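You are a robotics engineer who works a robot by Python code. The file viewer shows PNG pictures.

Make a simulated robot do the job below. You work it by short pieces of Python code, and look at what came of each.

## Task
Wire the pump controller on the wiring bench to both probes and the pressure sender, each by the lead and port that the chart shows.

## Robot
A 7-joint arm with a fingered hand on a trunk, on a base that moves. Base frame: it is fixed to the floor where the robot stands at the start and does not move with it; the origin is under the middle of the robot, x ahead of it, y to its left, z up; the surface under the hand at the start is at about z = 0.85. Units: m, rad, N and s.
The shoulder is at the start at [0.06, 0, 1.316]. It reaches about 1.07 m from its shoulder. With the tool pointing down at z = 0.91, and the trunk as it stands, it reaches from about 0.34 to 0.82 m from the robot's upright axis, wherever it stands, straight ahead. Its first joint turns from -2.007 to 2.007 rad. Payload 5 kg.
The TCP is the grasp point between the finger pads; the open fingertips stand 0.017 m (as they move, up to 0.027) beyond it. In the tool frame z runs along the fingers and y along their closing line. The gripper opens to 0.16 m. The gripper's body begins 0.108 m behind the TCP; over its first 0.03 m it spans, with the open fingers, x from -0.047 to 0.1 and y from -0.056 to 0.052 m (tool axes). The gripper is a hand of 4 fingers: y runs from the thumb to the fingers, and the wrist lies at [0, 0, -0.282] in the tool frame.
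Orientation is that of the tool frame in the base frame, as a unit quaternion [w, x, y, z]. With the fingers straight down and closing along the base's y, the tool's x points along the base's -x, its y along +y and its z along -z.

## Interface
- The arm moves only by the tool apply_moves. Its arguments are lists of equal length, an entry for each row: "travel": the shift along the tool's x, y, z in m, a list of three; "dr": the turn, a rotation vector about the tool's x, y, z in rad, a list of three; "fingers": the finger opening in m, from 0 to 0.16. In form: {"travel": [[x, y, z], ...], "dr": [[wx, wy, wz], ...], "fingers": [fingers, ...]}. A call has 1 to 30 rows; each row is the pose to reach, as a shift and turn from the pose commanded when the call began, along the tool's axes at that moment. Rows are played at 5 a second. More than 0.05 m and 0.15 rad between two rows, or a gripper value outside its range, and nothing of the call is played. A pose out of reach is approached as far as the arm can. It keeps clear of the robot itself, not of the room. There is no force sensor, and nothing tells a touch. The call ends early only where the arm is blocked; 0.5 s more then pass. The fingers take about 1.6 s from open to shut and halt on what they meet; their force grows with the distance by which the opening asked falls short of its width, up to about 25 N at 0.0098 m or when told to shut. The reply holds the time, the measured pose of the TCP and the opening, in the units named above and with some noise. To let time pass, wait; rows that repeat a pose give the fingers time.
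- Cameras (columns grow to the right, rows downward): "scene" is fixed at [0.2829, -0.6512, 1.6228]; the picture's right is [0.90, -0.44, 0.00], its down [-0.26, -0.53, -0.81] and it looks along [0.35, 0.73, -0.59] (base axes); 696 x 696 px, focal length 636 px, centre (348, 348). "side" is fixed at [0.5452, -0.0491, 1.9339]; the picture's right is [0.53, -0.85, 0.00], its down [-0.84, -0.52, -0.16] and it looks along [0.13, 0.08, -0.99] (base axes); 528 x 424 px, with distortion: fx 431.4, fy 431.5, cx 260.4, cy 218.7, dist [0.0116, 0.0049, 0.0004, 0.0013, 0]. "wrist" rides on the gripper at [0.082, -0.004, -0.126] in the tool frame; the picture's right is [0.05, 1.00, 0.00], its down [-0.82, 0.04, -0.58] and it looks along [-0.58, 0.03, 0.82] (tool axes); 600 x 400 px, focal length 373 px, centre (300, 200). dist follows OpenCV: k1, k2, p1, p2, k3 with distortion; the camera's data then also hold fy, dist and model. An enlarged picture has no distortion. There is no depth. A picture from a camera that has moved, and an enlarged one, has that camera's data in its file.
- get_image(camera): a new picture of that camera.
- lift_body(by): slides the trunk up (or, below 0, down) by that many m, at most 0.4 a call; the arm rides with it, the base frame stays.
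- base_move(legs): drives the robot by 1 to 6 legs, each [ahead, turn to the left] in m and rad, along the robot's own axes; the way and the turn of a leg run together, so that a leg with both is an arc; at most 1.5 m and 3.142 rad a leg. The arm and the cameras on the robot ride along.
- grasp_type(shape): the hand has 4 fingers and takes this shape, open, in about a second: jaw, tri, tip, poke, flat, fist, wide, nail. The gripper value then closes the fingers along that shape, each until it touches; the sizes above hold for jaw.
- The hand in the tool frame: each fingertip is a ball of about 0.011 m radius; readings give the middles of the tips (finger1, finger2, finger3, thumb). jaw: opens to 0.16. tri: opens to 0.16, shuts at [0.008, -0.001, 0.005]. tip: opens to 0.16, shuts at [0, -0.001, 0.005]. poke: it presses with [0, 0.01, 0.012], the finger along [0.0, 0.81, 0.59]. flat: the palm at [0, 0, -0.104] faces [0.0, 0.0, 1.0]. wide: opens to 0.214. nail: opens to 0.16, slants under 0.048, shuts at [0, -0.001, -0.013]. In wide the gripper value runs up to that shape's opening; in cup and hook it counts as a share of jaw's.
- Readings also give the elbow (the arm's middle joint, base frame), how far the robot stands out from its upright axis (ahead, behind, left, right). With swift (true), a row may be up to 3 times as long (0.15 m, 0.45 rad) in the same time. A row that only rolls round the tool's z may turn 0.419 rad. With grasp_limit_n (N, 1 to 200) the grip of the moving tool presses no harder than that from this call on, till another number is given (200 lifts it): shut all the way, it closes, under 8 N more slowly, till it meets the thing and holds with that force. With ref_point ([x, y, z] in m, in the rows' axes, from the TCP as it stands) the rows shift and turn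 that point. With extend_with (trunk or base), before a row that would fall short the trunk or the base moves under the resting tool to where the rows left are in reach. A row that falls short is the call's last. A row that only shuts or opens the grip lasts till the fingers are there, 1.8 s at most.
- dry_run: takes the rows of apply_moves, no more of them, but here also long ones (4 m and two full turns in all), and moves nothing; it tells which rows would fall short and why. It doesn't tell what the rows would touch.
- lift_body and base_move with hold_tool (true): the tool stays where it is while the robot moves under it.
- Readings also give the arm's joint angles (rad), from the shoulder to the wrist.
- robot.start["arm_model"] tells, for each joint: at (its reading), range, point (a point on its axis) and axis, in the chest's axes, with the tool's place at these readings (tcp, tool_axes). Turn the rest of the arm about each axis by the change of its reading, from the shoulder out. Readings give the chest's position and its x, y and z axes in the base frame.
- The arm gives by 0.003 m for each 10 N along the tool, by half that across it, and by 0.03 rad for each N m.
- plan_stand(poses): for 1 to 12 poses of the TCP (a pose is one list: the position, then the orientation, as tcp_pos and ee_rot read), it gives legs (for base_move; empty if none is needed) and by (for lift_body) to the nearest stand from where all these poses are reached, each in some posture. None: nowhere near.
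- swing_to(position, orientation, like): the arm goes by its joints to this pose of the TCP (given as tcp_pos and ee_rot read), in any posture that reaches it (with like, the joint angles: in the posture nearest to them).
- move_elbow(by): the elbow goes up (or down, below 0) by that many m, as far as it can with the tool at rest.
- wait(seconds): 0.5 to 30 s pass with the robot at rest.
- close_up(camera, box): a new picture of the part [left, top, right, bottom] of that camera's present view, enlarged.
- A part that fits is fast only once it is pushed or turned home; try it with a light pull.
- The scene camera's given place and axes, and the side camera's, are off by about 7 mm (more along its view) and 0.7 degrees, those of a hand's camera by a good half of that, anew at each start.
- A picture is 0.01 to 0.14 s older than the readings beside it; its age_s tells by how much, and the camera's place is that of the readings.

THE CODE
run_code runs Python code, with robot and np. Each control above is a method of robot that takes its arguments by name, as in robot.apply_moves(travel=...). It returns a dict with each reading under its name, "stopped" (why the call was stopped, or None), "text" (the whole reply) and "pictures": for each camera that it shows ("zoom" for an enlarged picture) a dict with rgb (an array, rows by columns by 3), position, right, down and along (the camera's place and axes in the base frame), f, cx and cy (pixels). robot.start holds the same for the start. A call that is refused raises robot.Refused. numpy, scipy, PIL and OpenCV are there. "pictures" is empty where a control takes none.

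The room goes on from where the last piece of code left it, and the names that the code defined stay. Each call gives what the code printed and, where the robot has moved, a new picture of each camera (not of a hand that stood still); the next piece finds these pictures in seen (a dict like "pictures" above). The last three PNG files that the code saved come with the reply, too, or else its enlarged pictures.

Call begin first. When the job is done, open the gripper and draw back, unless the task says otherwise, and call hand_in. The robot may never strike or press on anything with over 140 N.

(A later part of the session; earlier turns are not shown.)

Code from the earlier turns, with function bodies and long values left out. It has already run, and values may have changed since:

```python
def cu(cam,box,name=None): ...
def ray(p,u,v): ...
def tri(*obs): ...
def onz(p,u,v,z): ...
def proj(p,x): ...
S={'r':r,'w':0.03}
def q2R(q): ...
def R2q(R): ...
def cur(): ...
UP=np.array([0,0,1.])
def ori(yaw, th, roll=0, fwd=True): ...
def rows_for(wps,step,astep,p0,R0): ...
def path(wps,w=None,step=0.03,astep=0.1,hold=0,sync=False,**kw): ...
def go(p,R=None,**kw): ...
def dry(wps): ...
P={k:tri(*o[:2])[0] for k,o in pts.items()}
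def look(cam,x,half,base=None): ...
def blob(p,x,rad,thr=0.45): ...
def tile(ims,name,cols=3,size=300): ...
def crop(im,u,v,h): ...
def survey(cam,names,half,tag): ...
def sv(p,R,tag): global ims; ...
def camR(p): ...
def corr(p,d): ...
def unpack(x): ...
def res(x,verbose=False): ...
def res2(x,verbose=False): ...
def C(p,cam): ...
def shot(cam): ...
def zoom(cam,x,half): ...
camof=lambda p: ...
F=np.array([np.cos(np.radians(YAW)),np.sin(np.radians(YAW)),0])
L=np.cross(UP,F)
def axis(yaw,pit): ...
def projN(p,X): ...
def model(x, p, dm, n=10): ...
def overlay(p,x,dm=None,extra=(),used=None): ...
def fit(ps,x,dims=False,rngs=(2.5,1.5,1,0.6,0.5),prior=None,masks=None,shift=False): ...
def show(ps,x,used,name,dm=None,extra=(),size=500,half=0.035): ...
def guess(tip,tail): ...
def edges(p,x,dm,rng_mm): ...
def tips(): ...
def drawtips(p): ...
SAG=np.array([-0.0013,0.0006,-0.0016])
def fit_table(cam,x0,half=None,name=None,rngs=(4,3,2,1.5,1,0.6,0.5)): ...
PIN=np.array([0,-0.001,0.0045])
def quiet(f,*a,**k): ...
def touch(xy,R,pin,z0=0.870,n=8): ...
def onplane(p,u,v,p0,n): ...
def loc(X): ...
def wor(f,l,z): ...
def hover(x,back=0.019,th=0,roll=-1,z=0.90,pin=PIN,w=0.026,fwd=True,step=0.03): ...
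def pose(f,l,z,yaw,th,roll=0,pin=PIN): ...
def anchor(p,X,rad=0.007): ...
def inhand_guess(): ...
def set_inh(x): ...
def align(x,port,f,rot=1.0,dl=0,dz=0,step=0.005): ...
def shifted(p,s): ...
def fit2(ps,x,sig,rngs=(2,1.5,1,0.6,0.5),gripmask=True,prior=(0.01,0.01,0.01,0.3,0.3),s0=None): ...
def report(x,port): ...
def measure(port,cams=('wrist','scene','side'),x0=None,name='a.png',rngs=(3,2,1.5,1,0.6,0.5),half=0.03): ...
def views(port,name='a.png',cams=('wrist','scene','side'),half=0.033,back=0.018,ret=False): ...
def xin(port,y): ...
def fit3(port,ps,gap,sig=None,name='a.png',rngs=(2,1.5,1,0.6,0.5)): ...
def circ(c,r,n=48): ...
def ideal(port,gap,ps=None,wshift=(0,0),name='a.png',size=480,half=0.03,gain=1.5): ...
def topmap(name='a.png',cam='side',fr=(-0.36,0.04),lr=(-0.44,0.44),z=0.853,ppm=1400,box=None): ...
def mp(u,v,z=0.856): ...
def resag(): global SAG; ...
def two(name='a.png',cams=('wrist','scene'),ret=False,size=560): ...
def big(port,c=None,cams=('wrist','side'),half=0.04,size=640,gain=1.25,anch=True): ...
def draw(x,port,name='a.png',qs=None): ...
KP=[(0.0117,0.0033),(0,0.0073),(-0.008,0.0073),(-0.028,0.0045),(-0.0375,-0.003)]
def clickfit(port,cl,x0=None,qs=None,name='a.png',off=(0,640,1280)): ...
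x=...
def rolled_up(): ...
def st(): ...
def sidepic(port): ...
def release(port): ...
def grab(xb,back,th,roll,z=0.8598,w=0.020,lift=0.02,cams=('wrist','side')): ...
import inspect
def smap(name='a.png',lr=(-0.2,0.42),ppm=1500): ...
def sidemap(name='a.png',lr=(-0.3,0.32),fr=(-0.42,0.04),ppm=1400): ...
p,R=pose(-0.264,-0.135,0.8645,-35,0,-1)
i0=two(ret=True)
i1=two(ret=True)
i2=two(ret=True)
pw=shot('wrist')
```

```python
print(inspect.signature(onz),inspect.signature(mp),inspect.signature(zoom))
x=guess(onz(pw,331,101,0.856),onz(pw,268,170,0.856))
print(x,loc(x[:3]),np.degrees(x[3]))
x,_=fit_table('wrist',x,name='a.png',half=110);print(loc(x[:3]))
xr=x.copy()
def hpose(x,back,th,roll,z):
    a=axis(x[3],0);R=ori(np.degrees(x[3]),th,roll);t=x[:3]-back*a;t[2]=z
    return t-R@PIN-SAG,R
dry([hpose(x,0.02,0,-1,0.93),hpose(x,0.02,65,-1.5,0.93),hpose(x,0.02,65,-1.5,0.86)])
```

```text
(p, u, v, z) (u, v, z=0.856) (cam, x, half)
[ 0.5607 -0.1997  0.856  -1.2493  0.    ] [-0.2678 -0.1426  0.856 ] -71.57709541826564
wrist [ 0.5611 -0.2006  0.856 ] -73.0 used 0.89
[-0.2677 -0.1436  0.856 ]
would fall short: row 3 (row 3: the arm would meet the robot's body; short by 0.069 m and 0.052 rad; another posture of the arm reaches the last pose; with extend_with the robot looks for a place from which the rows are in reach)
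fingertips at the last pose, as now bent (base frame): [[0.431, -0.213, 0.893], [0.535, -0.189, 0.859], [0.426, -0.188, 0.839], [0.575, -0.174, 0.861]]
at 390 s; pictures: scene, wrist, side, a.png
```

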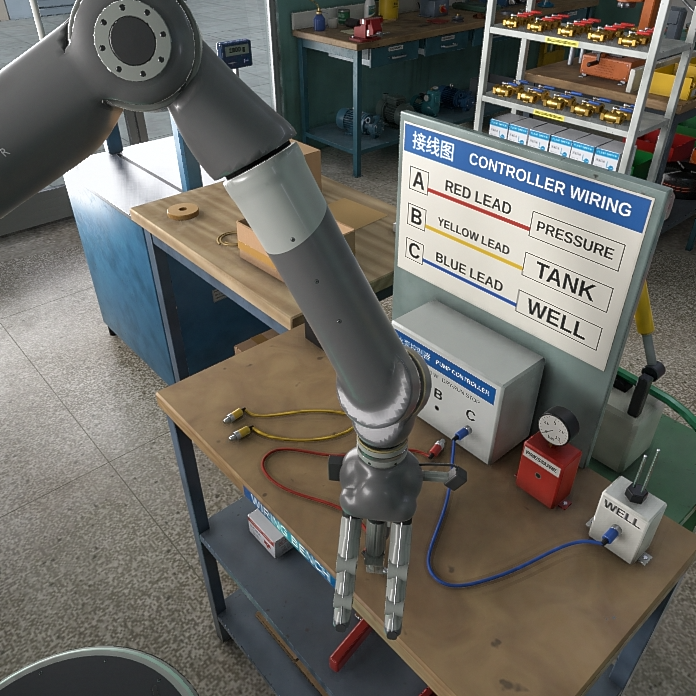

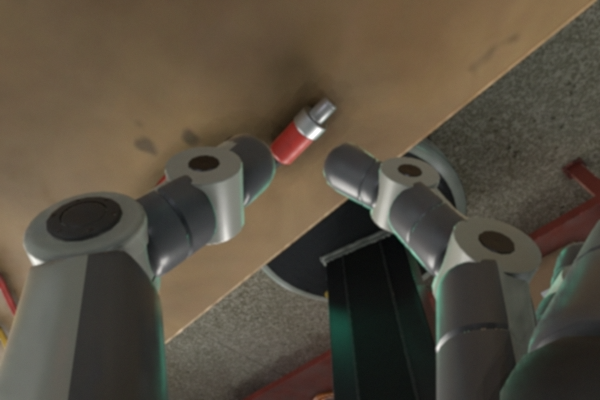

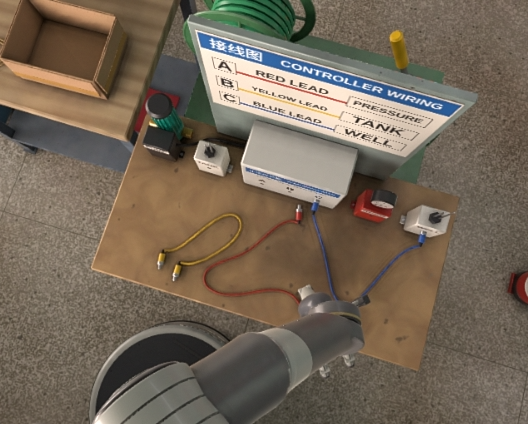

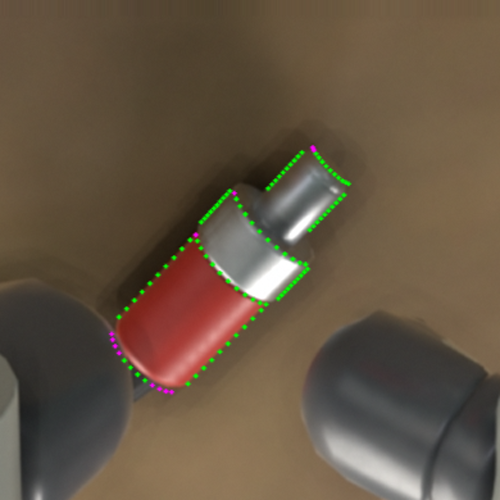

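```python
print(S['r'].keys());print(S['r'].get('elbow'),S['r'].get('chest'))
for dy in (0,8,15,25):
    xx=x.copy();xx[3]+=np.radians(dy);print('yaw',np.degrees(xx[3]))
    dry([hpose(xx,0.02,0,-1,0.93),hpose(xx,0.02,65,-1.5,0.93),hpose(xx,0.02,65,-1.5,0.86)])
print(robot.start['arm_model'])
```

```text
dict_keys(['stopped', 'text', 'time_s', 'tcp_pos', 'ee_rot', 'width', 'shape', 'fingertips', 'joint angles', 'elbow', "joints allow a turn about the tool's z of", 'trunk travel left (down, up)', 'robot x, y, heading', 'stands out', 'chest position', 'chest axes', 'pictures'])
[0.3924, -0.0447, 1.5062] None
yaw -72.97489279178322
would fall short: row 3 (row 3: the arm would meet the robot's body; short by 0.069 m and 0.052 rad; another posture of the arm reaches the last pose; with extend_with the robot looks for a place from which the rows are in reach)
fingertips at the last pose, as now bent (base frame): [[0.431, -0.213, 0.893], [0.535, -0.189, 0.859], [0.426, -0.188, 0.839], [0.575, -0.174, 0.861]]
yaw -64.97489279178322
every row is in reach
fingertips at the last pose, as now bent (base frame): [[0.435, -0.231, 0.893], [0.533, -0.192, 0.859], [0.426, -0.207, 0.839], [0.572, -0.173, 0.861]]
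yaw -57.974892791783226
every row is in reach
fingertips at the last pose, as now bent (base frame): [[0.439, -0.246, 0.893], [0.533, -0.196, 0.859], [0.428, -0.223, 0.839], [0.568, -0.171, 0.861]]
yaw -47.97489279178322
every row is in reach
fingertips at the last pose, as now bent (base frame): [[0.449, -0.266, 0.893], [0.532, -0.201, 0.859], [0.434, -0.246, 0.839], [0.563, -0.17, 0.861]]
{'at': [0.2974, 0.19303, -0.10018, 1.79891, -0.36268, 1.35874, -2.35881], 'range': [[-1.95477, 1.95477], [-0.31416, 2.70526], [-2.56563, 2.56563], [0.03491, 2.56563], [-2.86234, 2.86234], [-2.86234, 2.86234], [-3.00197, 3.00197]], 'point': [[0.06, 0.0, -0.0999], [0.0599, 0.0, 0.0001], [0.0812, -0.0066, 0.114], [0.1667, -0.0369, 0.3722], [0.2874, -0.0876, 0.357], [0.5118, -0.1836, 0.248], [0.5118, -0.1836, 0.178]], 'axis': [[0.0, 0.0, -1.0], [0.293, 0.9561, 0.0], [0.1834, -0.0562, 0.9814], [0.3854, 0.9226, -0.0191], [0.8395, -0.3591, -0.4079], [0.6141, 0.6106, -0.5], [0.0002, 0.0001, -1.0]], 'slides': [False, False, False, False, False, False, False], 'tcp': [0.5119, -0.1836, -0.0338], 'tool_axes': [[-1.0, 0.0002, -0.0002], [0.0002, 1.0, 0.0001], [0.0002, 0.0001, -1.0]]}
at 390 s; pictures: scene, wrist, side
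```

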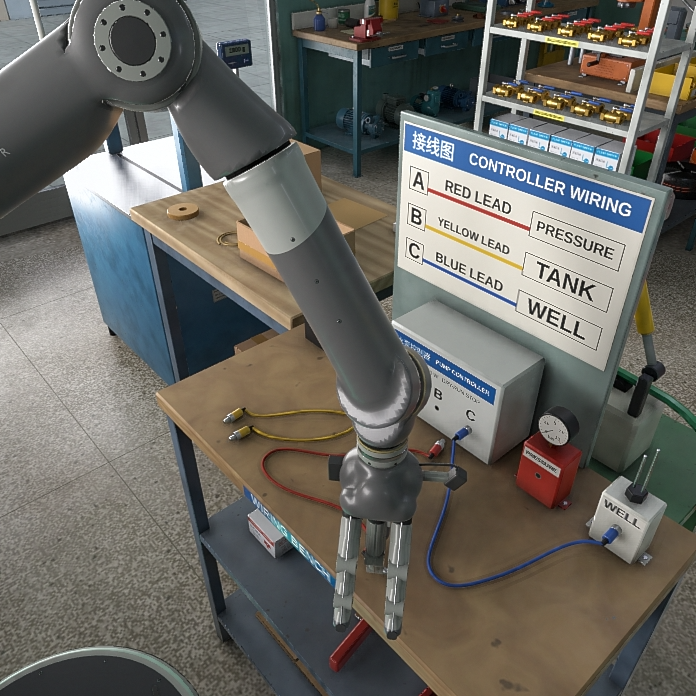

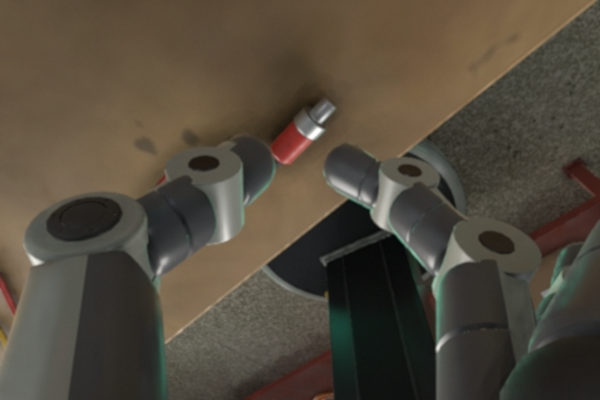

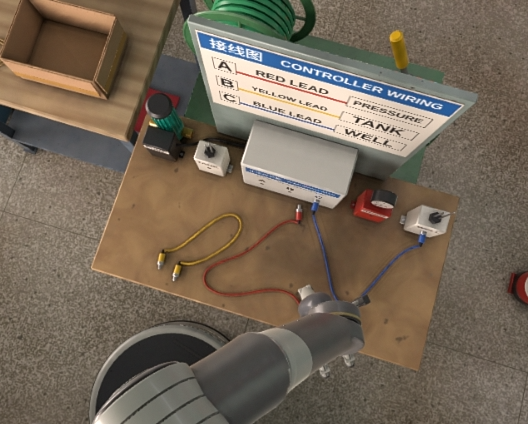

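```python
def yawed(x,back,dy):
    t=x[:3]-back*axis(x[3],0);y=x[3]+np.radians(dy);return np.r_[t+back*axis(y,0),y,0]
xx=yawed(x,0.02,10)
go(S['cp']+[0,0,0.035],step=0.02)
path([hpose(xx,0.02,30,-1.5,0.935),hpose(xx,0.02,65,-1.5,0.93)],step=0.03,astep=0.1,hold=1)
hover(xx,back=0.02,th=65,roll=-1.5,z=0.885,w=0.022,step=0.01)
x,_=fit_table('wrist',x,name='a.png',half=110);print(loc(x[:3]));resag();print([loc(t) for t in tips()],S['r']['elbow'])
```

```text
at [ 0.5605 -0.1913  0.9331] err mm [-1.   1.4 -2.3] deg [-0.19 -0.1  -0.06] w 0.0178 j [0.063, 0.874, -0.387, 1.817, 0.436, 0.656, 1.171]
at [ 0.5528 -0.1788  0.9322] err mm [ 0.7  0.  -1.1] deg [ 0.18 -0.04 -0.25] w 0.0179 j [-0.712, 1.267, -0.546, 2.101, 1.585, -0.723, 2.054]
at [ 0.5502 -0.1773  0.8875] err mm [-1.9  1.5 -0.8] deg [ 0.23  0.04 -0.28] w 0.0194 j [-0.698, 1.381, -0.515, 2.016, 1.613, -0.731, 2.089]
wrist [ 0.562  -0.2006  0.856 ] -72.5 used 0.78
[-0.2668 -0.1438  0.856 ]
sag [-1.2 -1.  -0.9]
[array([-0.3955, -0.1433,  0.9177]), array([-0.2908, -0.1287,  0.8834]), array([-0.3979, -0.1172,  0.8634]), array([-0.2482, -0.1182,  0.8859])] [0.3706, 0.2324, 1.3514]
at 396 s; pictures: scene, wrist, side, a.png
```

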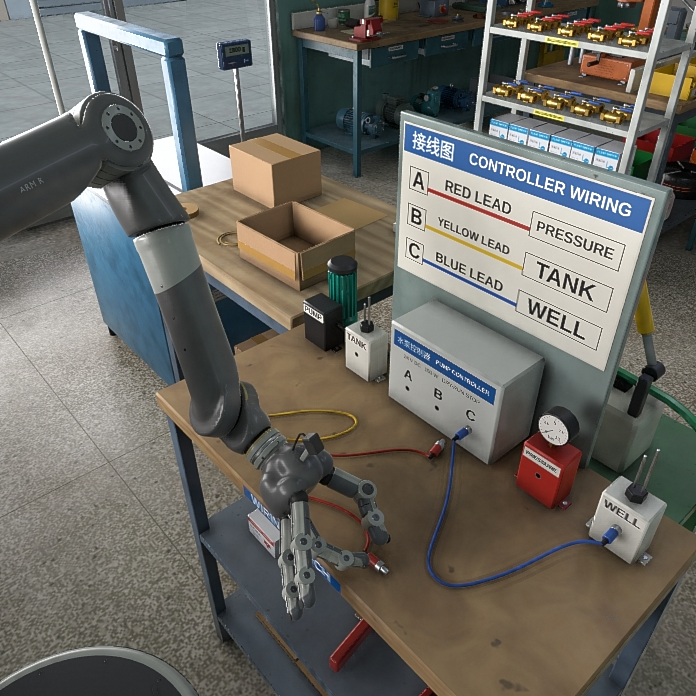

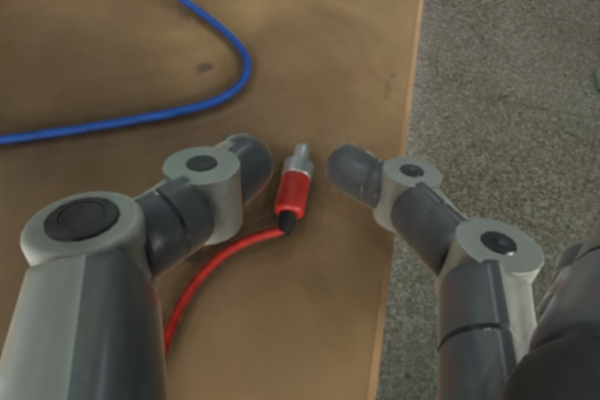

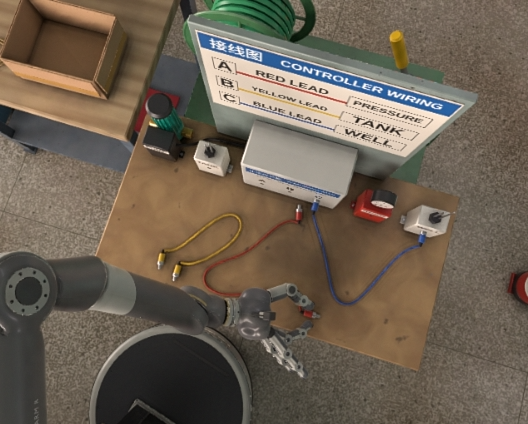

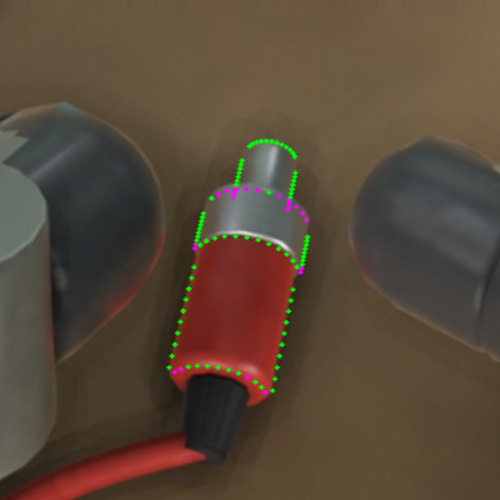

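```python
for dy in (0,4,7):
    xx=yawed(x,0.019,dy);dry([hpose(xx,0.019,65,-1.5,0.885),hpose(xx,0.019,65,-1.5,0.86)])
xx=yawed(x,0.019,7)
grab(xx,0.019,65,-1.5,cams=('wrist','scene'));print(S['r']['width'])
```

```text
every row is in reach
fingertips at the last pose, as now bent (base frame): [[0.434, -0.213, 0.893], [0.536, -0.189, 0.859], [0.429, -0.188, 0.839], [0.578, -0.174, 0.861]]
every row is in reach
fingertips at the last pose, as now bent (base frame): [[0.437, -0.222, 0.893], [0.537, -0.19, 0.859], [0.43, -0.197, 0.839], [0.577, -0.172, 0.861]]
every row is in reach
fingertips at the last pose, as now bent (base frame): [[0.439, -0.228, 0.893], [0.538, -0.191, 0.859], [0.431, -0.204, 0.839], [0.577, -0.171, 0.861]]
at [ 0.5539 -0.1755  0.8752] err mm [-0.9  2.7 -0.1] deg [-0.21  0.27 -0.01] w 0.0178 j [-0.677, 1.403, -0.496, 1.951, 1.731, -0.744, 1.991]
at [ 0.5552 -0.1765  0.8636] err mm [0.4 1.7 0.5] deg [-0.43 -0.12  0.2 ] w 0.0195 j [-0.675, 1.435, -0.489, 1.927, 1.74, -0.749, 2.002]
[0.8941 0.8605 0.8395 0.8633]
at [ 0.5551 -0.1759  0.8651] err mm [0.3 2.3 2. ] deg [-0.43 -0.31  0.23] w 0.0099 j [-0.675, 1.433, -0.49, 1.929, 1.738, -0.749, 2.005]
[[0.0295, 0.1239, -0.0144], [-0.0004, 0.0138, 0.006], [-0.0298, 0.1231, -0.0148], [0.0002, -0.0195, 0.0042]] [0.8944 0.8619 0.8407 0.8641]
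at [ 0.5539 -0.1779  0.8819] err mm [-0.9  0.3 -1.2] deg [-0.34  0.12  0.27] w 0.0095 j [-0.682, 1.386, -0.503, 1.97, 1.723, -0.737, 1.99]
[[0.0306, 0.1095, -0.003], [-0.0004, 0.0138, 0.006], [-0.0299, 0.1099, -0.004], [-0.0003, -0.0186, 0.0037]]
0.0095
at 401 s; pictures: scene, wrist, side, a.png
```

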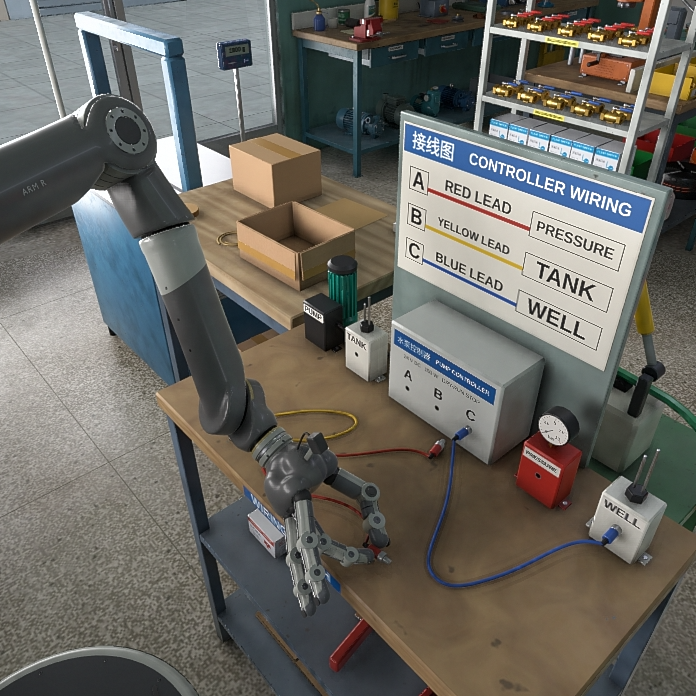

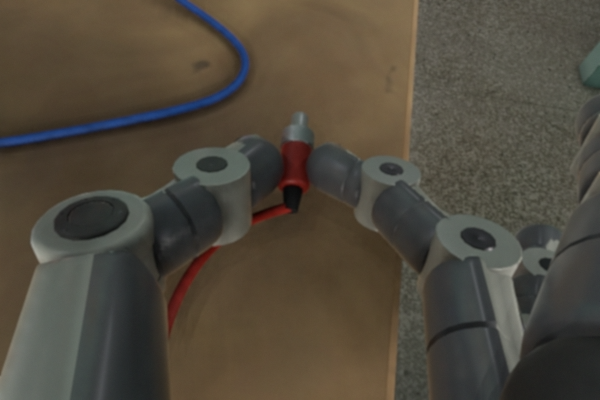

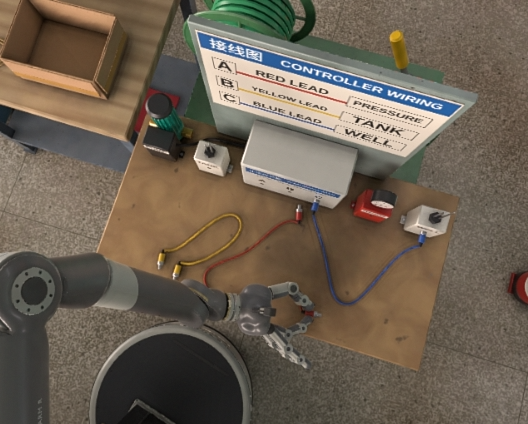

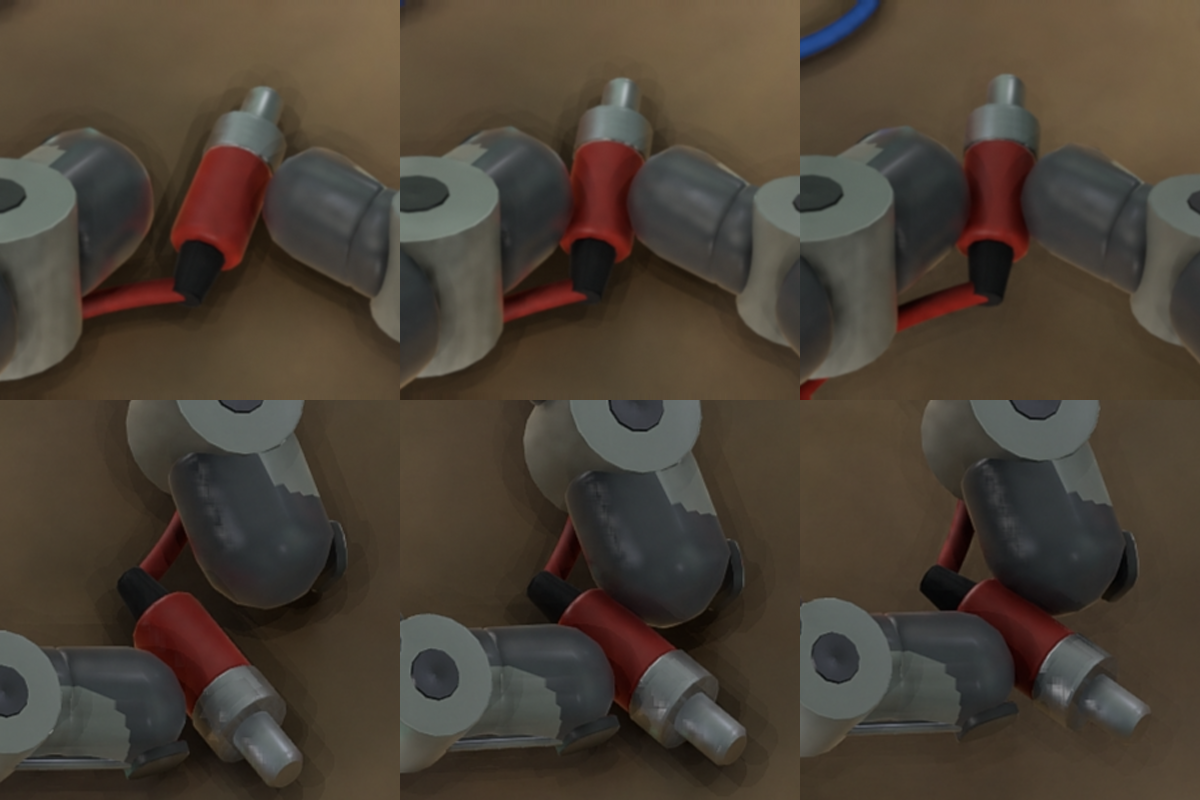

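```python
go(S['cp']+[0,0,0.04],step=0.01)
wps=[pose(-0.22,-0.15,0.95,-30,65,5),pose(-0.14,-0.14,0.965,10,65,10)]
dry(wps+[pose(-0.09,-0.04,0.985,15,65,15),pose(-0.08,0.07,0.97,15,65,25),pose(-0.055,0.0707,0.905,15,65,25)])
path(wps,step=0.014,astep=0.07,hold=1);print(S['r']['width']);sidemap('a.png')
path([pose(-0.085,-0.04,0.985,15,65,15)],step=0.014,astep=0.07,hold=1);print(S['r']['width']);sidemap('b.png')
```

```text
at [ 0.5538 -0.1776  0.9221] err mm [-1.   0.6 -1. ] deg [-0.34  0.12  0.27] w 0.0095 j [-0.7, 1.29, -0.534, 2.047, 1.695, -0.723, 1.963]
every row is in reach
fingertips at the last pose, as now bent (base frame): [[0.74, -0.019, 0.98], [0.716, 0.052, 0.911], [0.721, -0.048, 0.93], [0.706, 0.08, 0.898]]
at [ 0.6794 -0.1617  0.9679] err mm [-1.3  2.7 -0.5] deg [-0.15  0.05 -0.08] w 0.0095 j [-0.253, 1.295, -0.737, 2.066, 0.183, -1.702, 2.583]
0.0095
at [ 0.7068 -0.0523  0.987 ] err mm [-1.3  1.4 -1.5] deg [ 0.06  0.38 -0.08] w 0.0094 j [-0.503, 1.237, -0.738, 2.112, 0.234, -1.553, 2.464]
0.0094
at 410 s; pictures: scene, wrist, side, a.png, b.png
```

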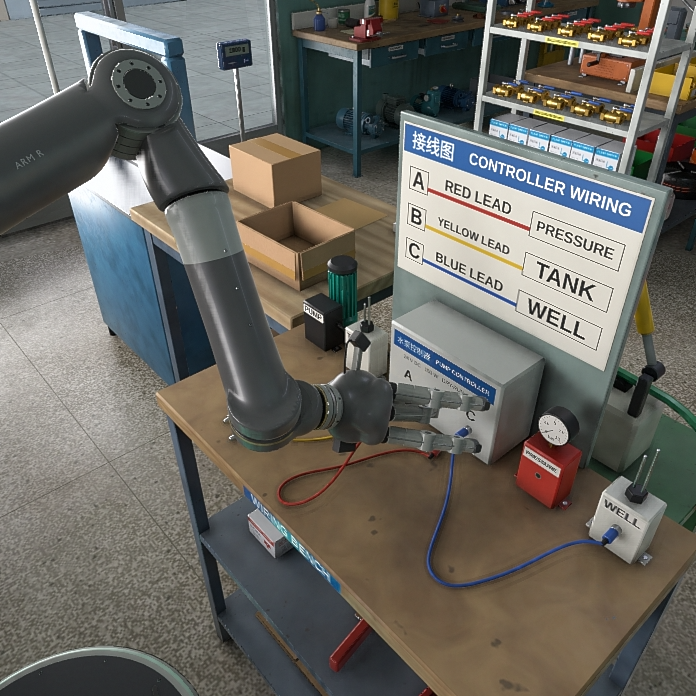

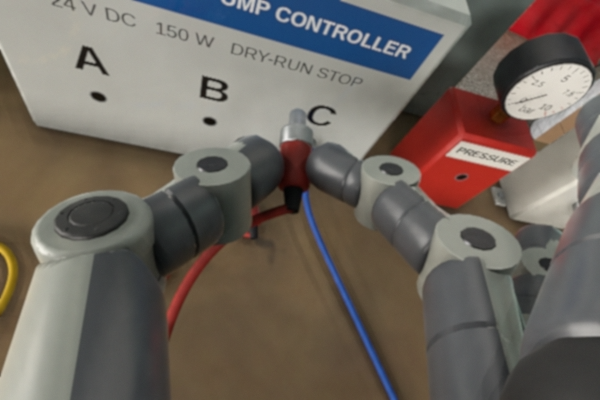

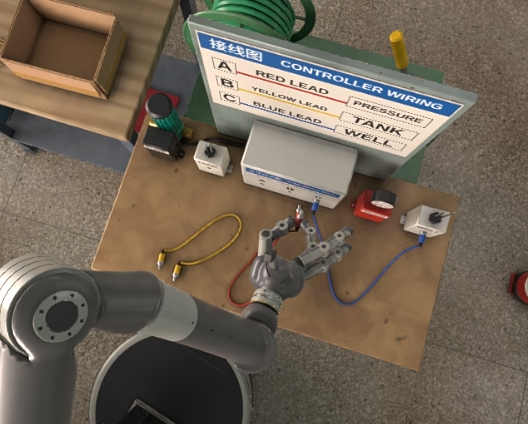

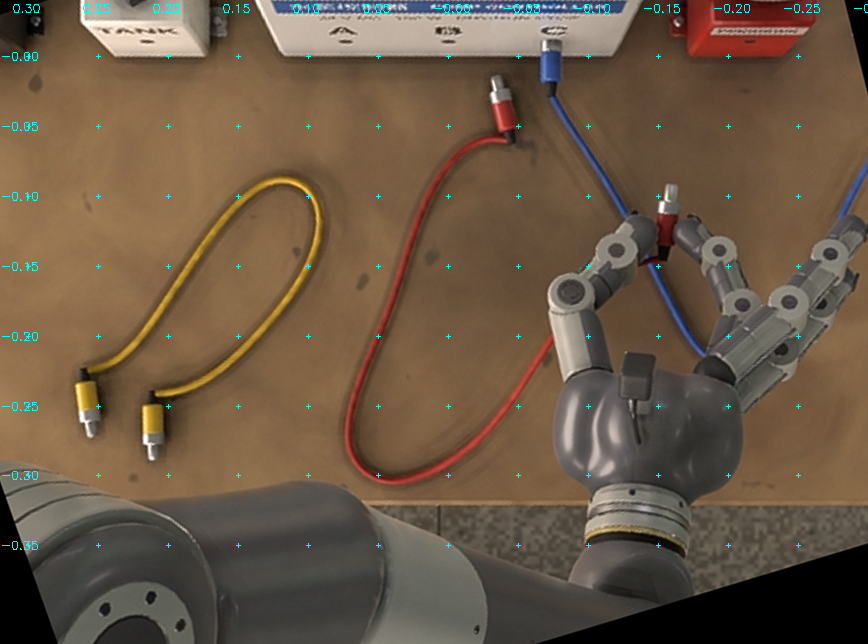

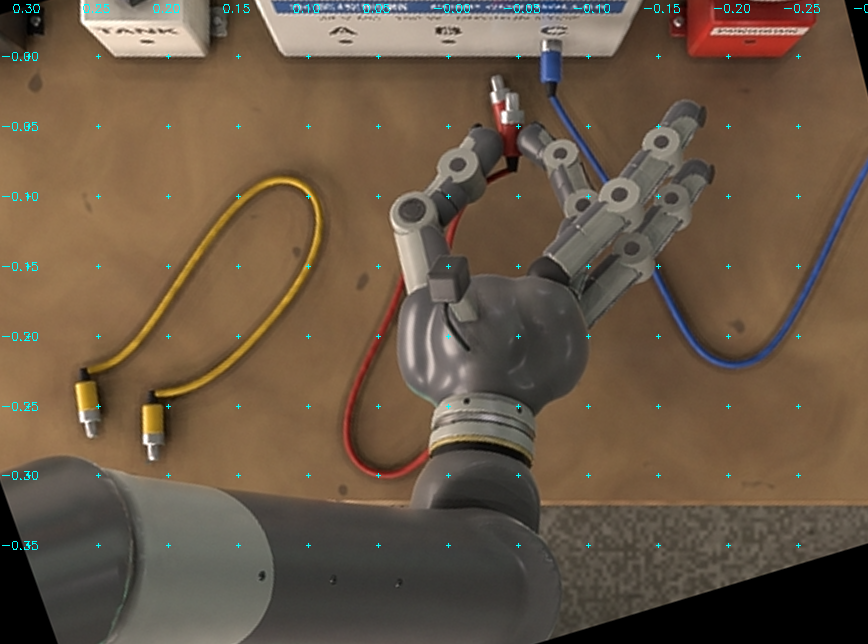

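```python
path([pose(-0.08,0.07,0.97,15,65,22),pose(-0.058,0.0707,0.905,15,65,22)],step=0.014,astep=0.07,hold=2);print(S['r']['width']);sidemap('b.png')
print([loc(t) for t in tips()])
big('A');draw(None,'A')
```

```text
at [0.7052 0.0624 0.9072] err mm [-0.2  2.  -1.3] deg [ 0.2  -0.2   0.34] w 0.0094 j [-0.731, 1.396, -0.59, 2.004, 0.581, -1.388, 2.218]
0.0094
[array([-0.0499, -0.0176,  0.9749]), array([-0.0551,  0.0593,  0.9097]), array([-0.0761, -0.0384,  0.9245]), array([-0.0572,  0.0897,  0.8986])]
anchor [0.11 0.14]
at 413 s; pictures: scene, wrist, side, b.png, a.png
```

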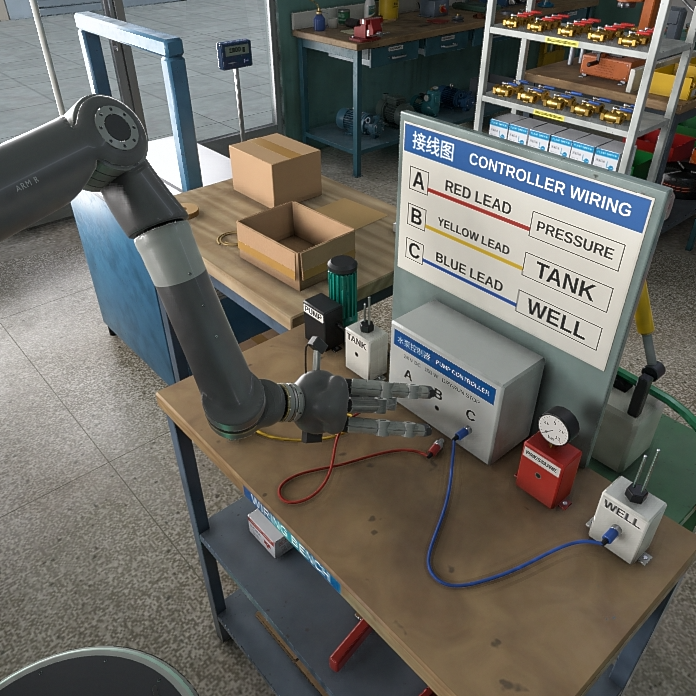

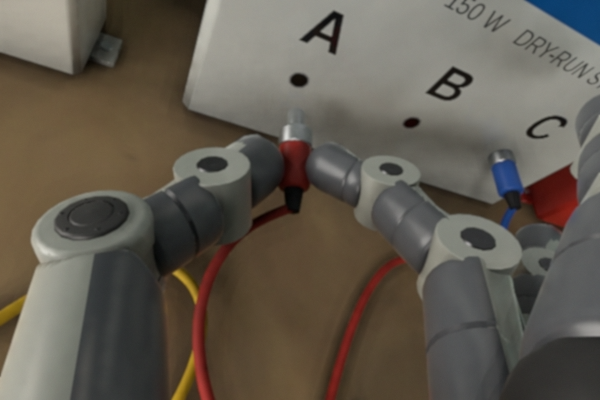

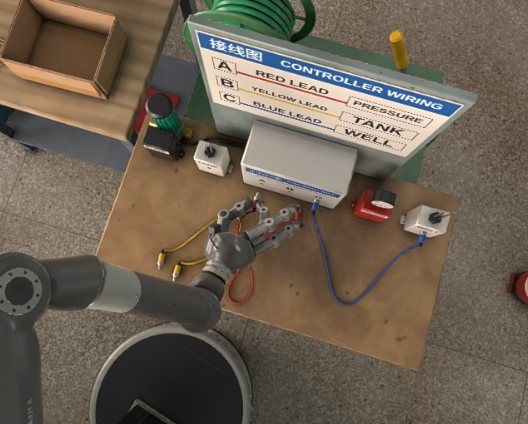

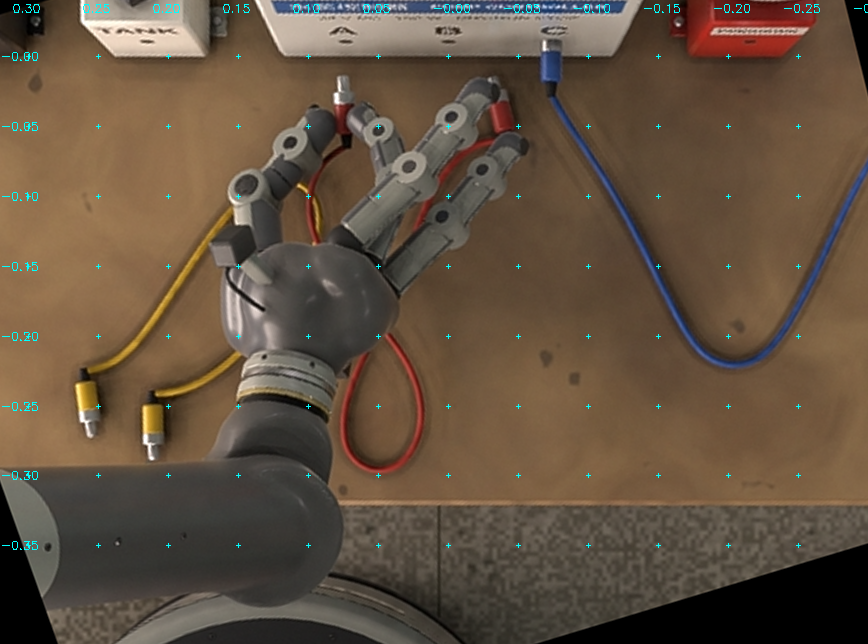

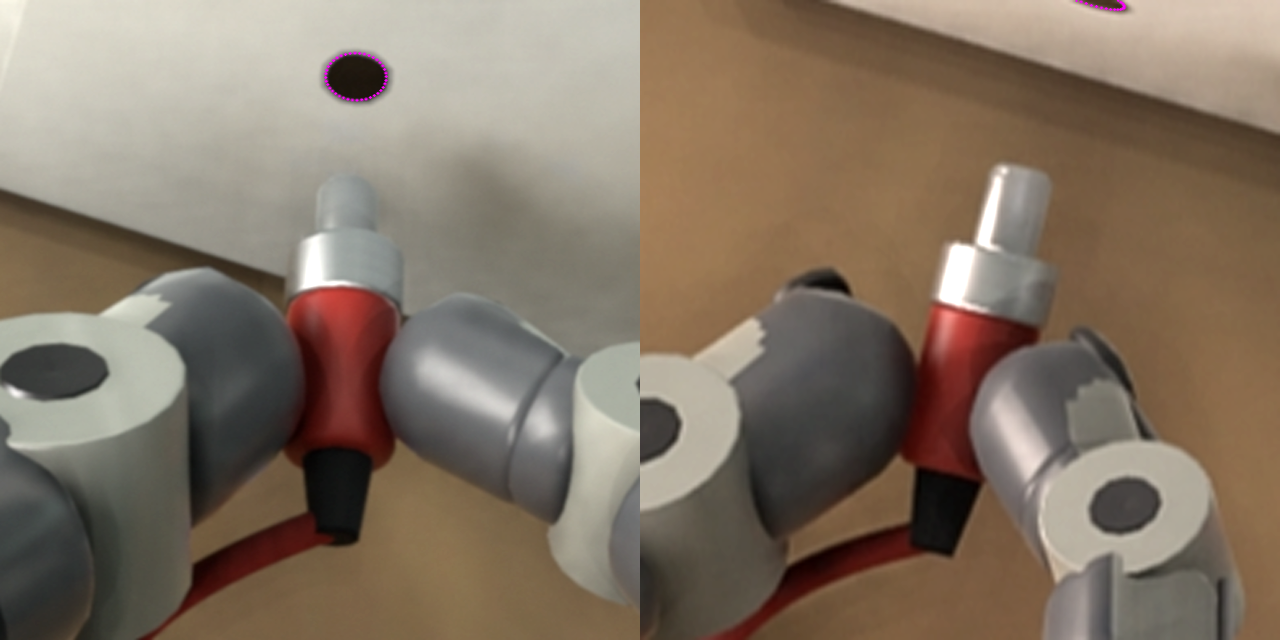

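```python
print(KP)
x0=np.r_[tips()[[1,3]].mean(0)+0.019*F-0.006*UP,np.radians(15),0]
x=clickfit('A',[[(347,175),(346,228),(345,285),(338,448),(338,545)],[(1022,165),(1000,248),(986,311),(947,475),(932,553)]],x0=x0)
```

```text
[(0.0117, 0.0033), (0, 0.0073), (-0.008, 0.0073), (-0.028, 0.0045), (-0.0375, -0.003)]
res mm [-0.1 -0.4 -0.1  0.3 -0.1  0.2  0.4 -0.1  0.1  0.2  0.  -0.3  0.1  0.4
 -0.   0.3  0.1 -0.4 -0.4 -0.4]
tip f,l,z mm [-23.38   1.99   2.14] yaw 3.2 pitch 6.2
at 413 s; pictures: a.png
```

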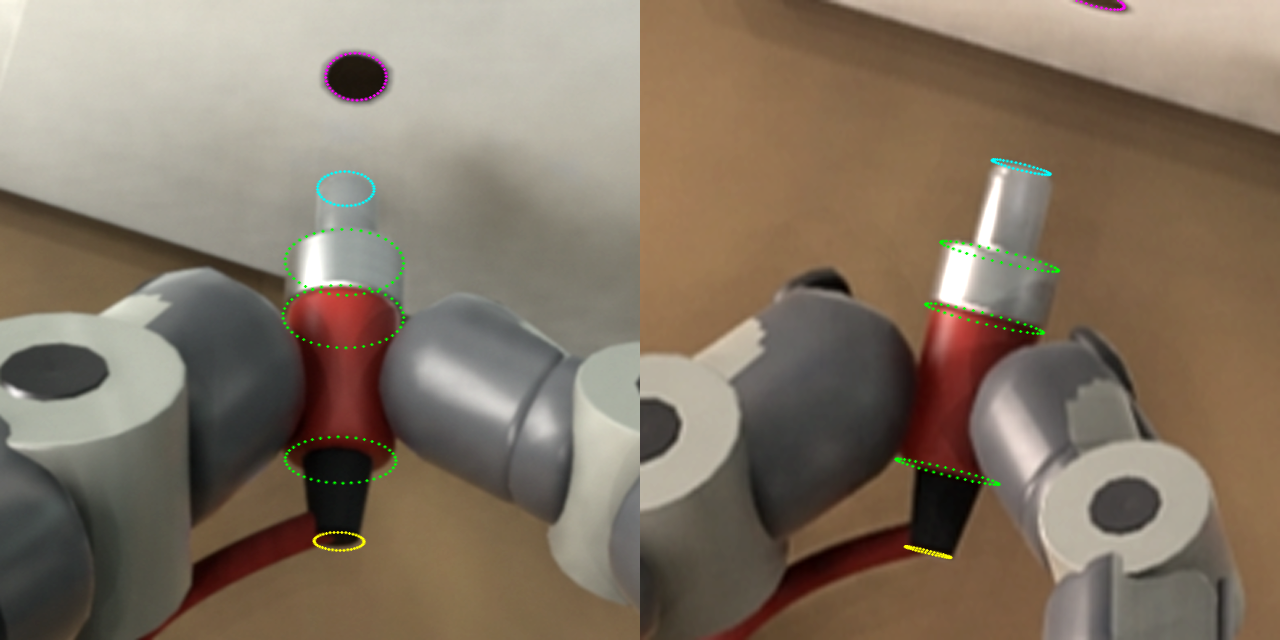

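```python
align(x,'A',-0.011);print([loc(t) for t in tips()])
big('A');draw(inhand_guess(),'A','b.png');draw(None,'A')
```

```text
at [0.7177 0.066  0.9076] err mm [-0.7  2.  -2.8] deg [-0.05  0.07  0.1 ] w 0.0094 j [-0.777, 1.337, -0.632, 1.983, 0.443, -1.115, 2.159]
[array([-0.0348, -0.0179,  0.9743]), array([-0.0426,  0.0592,  0.9095]), array([-0.0677, -0.037 ,  0.9273]), array([-0.0442,  0.0898,  0.8986])]
anchor [-0.62  1.59]
at 415 s; pictures: scene, wrist, side, b.png, a.png
```

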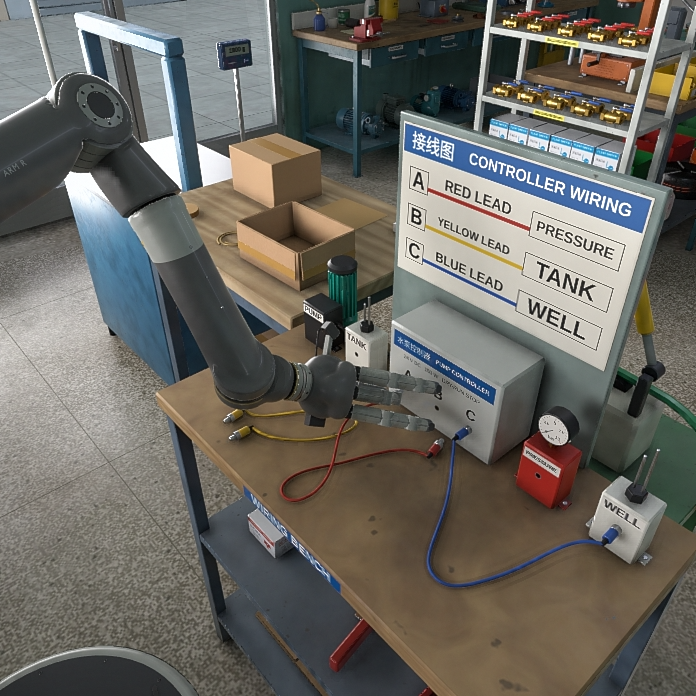

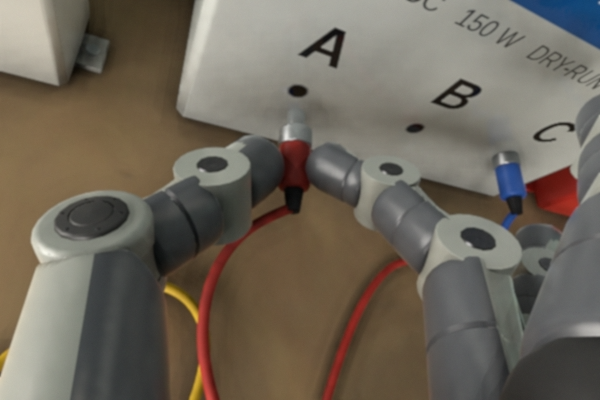

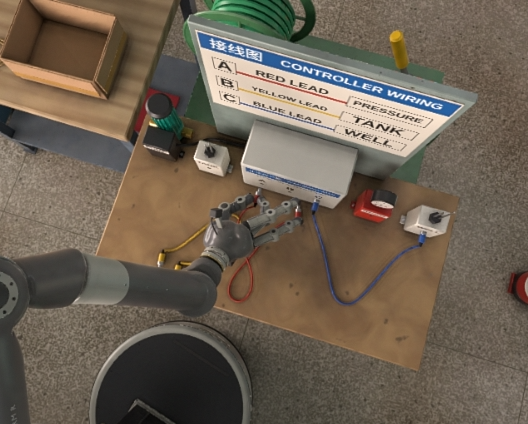

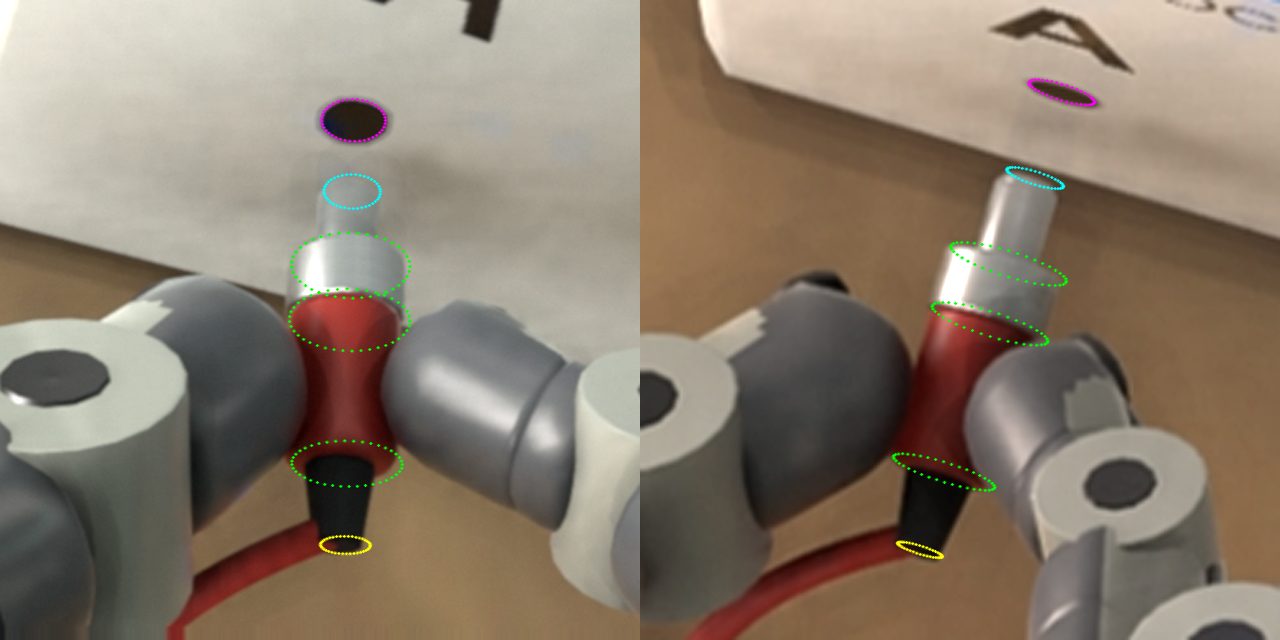

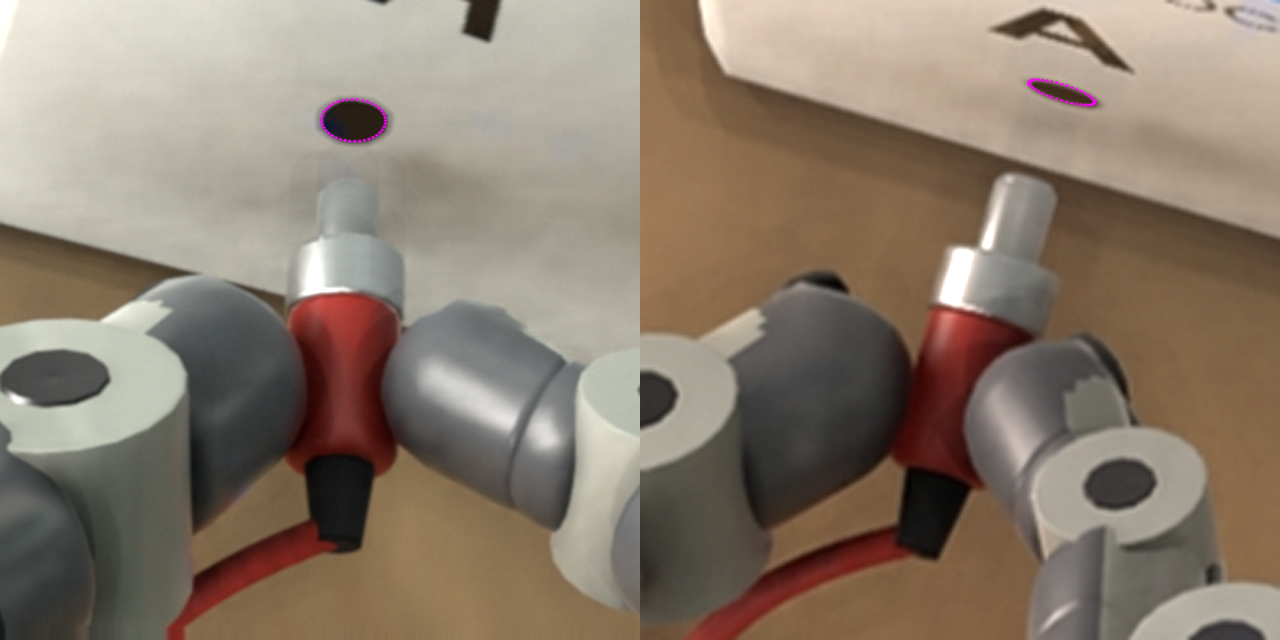

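```python
x=clickfit('A',[[(348,179),(347,235),(346,292),(340,456),(340,551)],[(1027,175),(1003,253),(986,313),(939,474),(917,557)]],name='b.png')
align(x,'A',-0.003,step=0.002)
big('A',anch=False,c=P['A']-0.014*F,half=0.03);draw(None,'A')
```

```text
res mm [-0.2 -0.4 -0.1  0.1 -0.1  0.1  0.3 -0.1  0.1  0.4  0.2 -0.2  0.1  0.3
 -0.   0.3  0.  -0.3 -0.3 -0.4]
tip f,l,z mm [-11.61   0.97   0.32] yaw 0.5 pitch 0.6
at [0.7253 0.0668 0.9084] err mm [-1.6  1.2 -2. ] deg [-0.12  0.24  0.02] w 0.0094 j [-0.773, 1.332, -0.635, 1.958, 0.422, -1.063, 2.143]
at 417 s; pictures: scene, wrist, side, b.png, a.png
```

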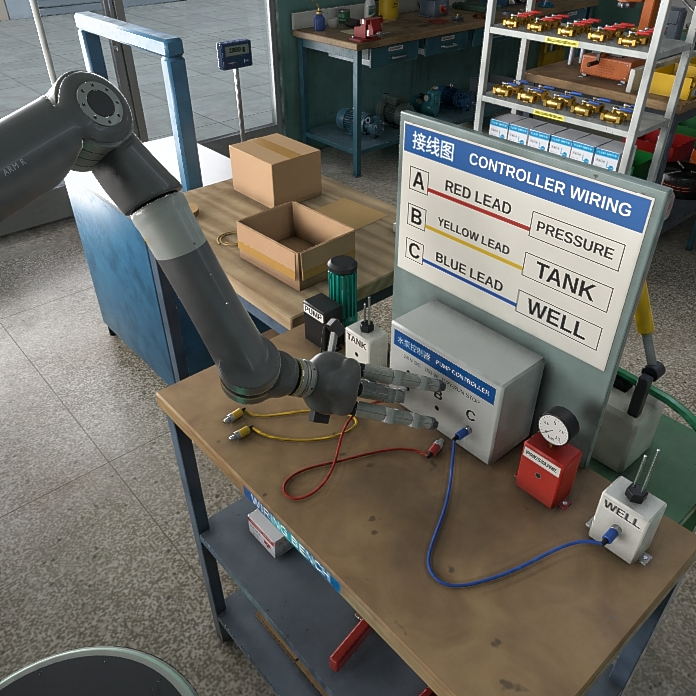

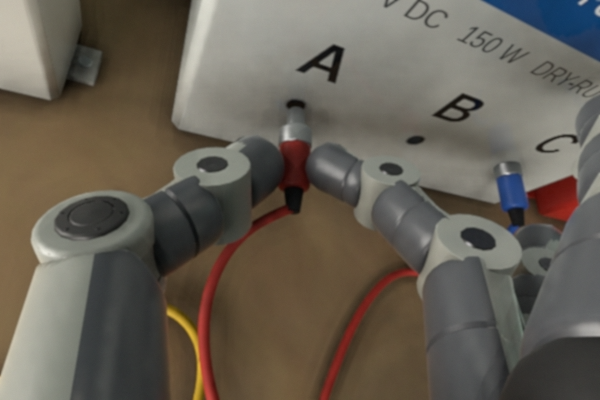

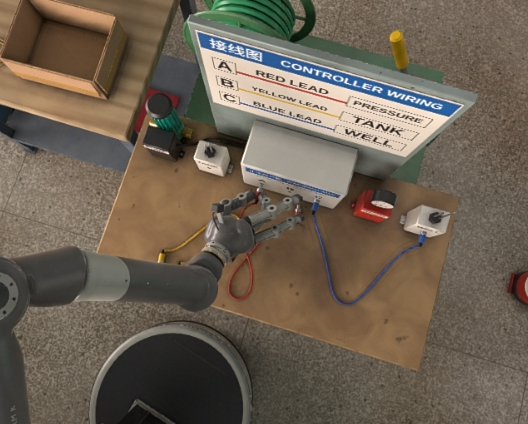

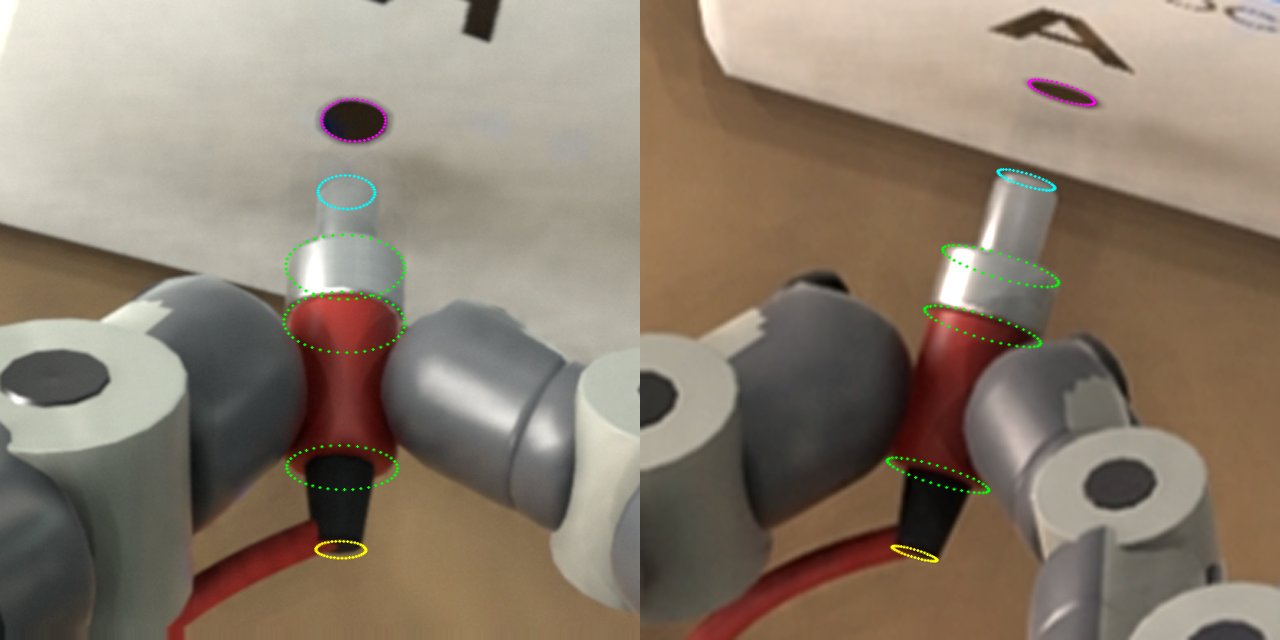

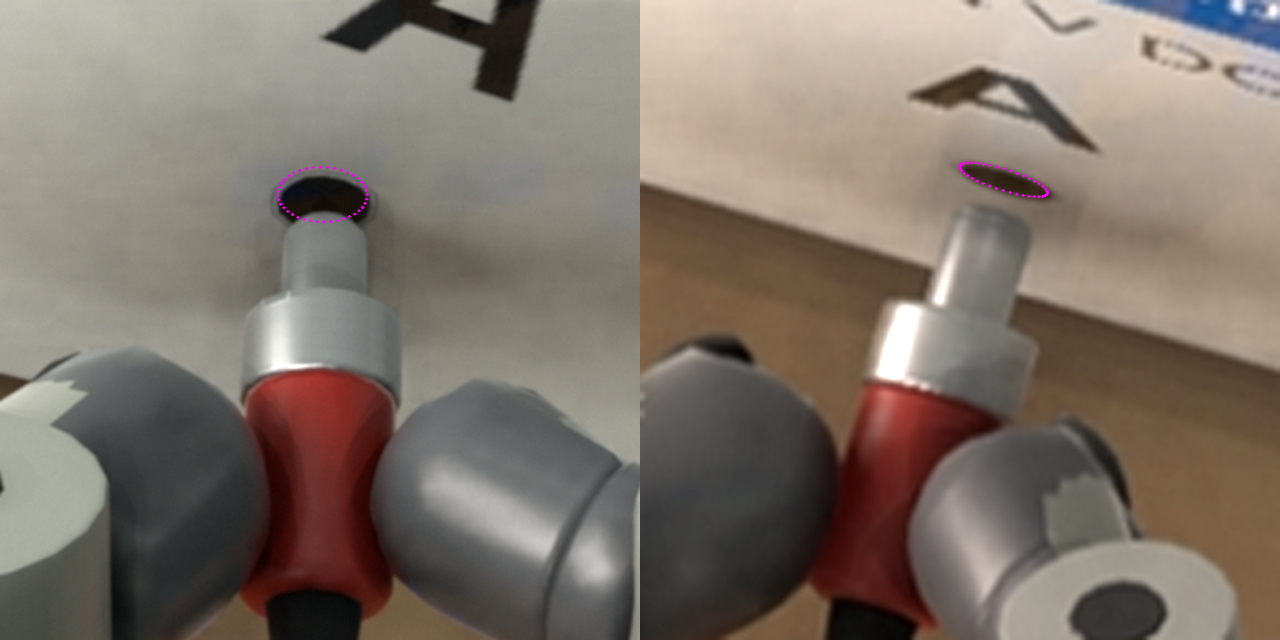

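```python
go(S['cp']+0.0055*F-0.0002*L,step=0.001,hold=2);st()
big('A',anch=False,c=P['A']-0.014*F,half=0.03);draw(None,'A')
```

```text
at [0.73   0.0682 0.9076] err mm [-2.3  1.3 -2.8] deg [-0.17  0.25  0.11] w 0.0094 j [-0.768, 1.333, -0.635, 1.944, 0.415, -1.052, 2.138]
tcp [-0.0349  0.0723  0.9076] cmd [-0.0331  0.0704  0.9104] defl f mm 1.9 w 0.0094
at 419 s; pictures: scene, wrist, side, a.png
```

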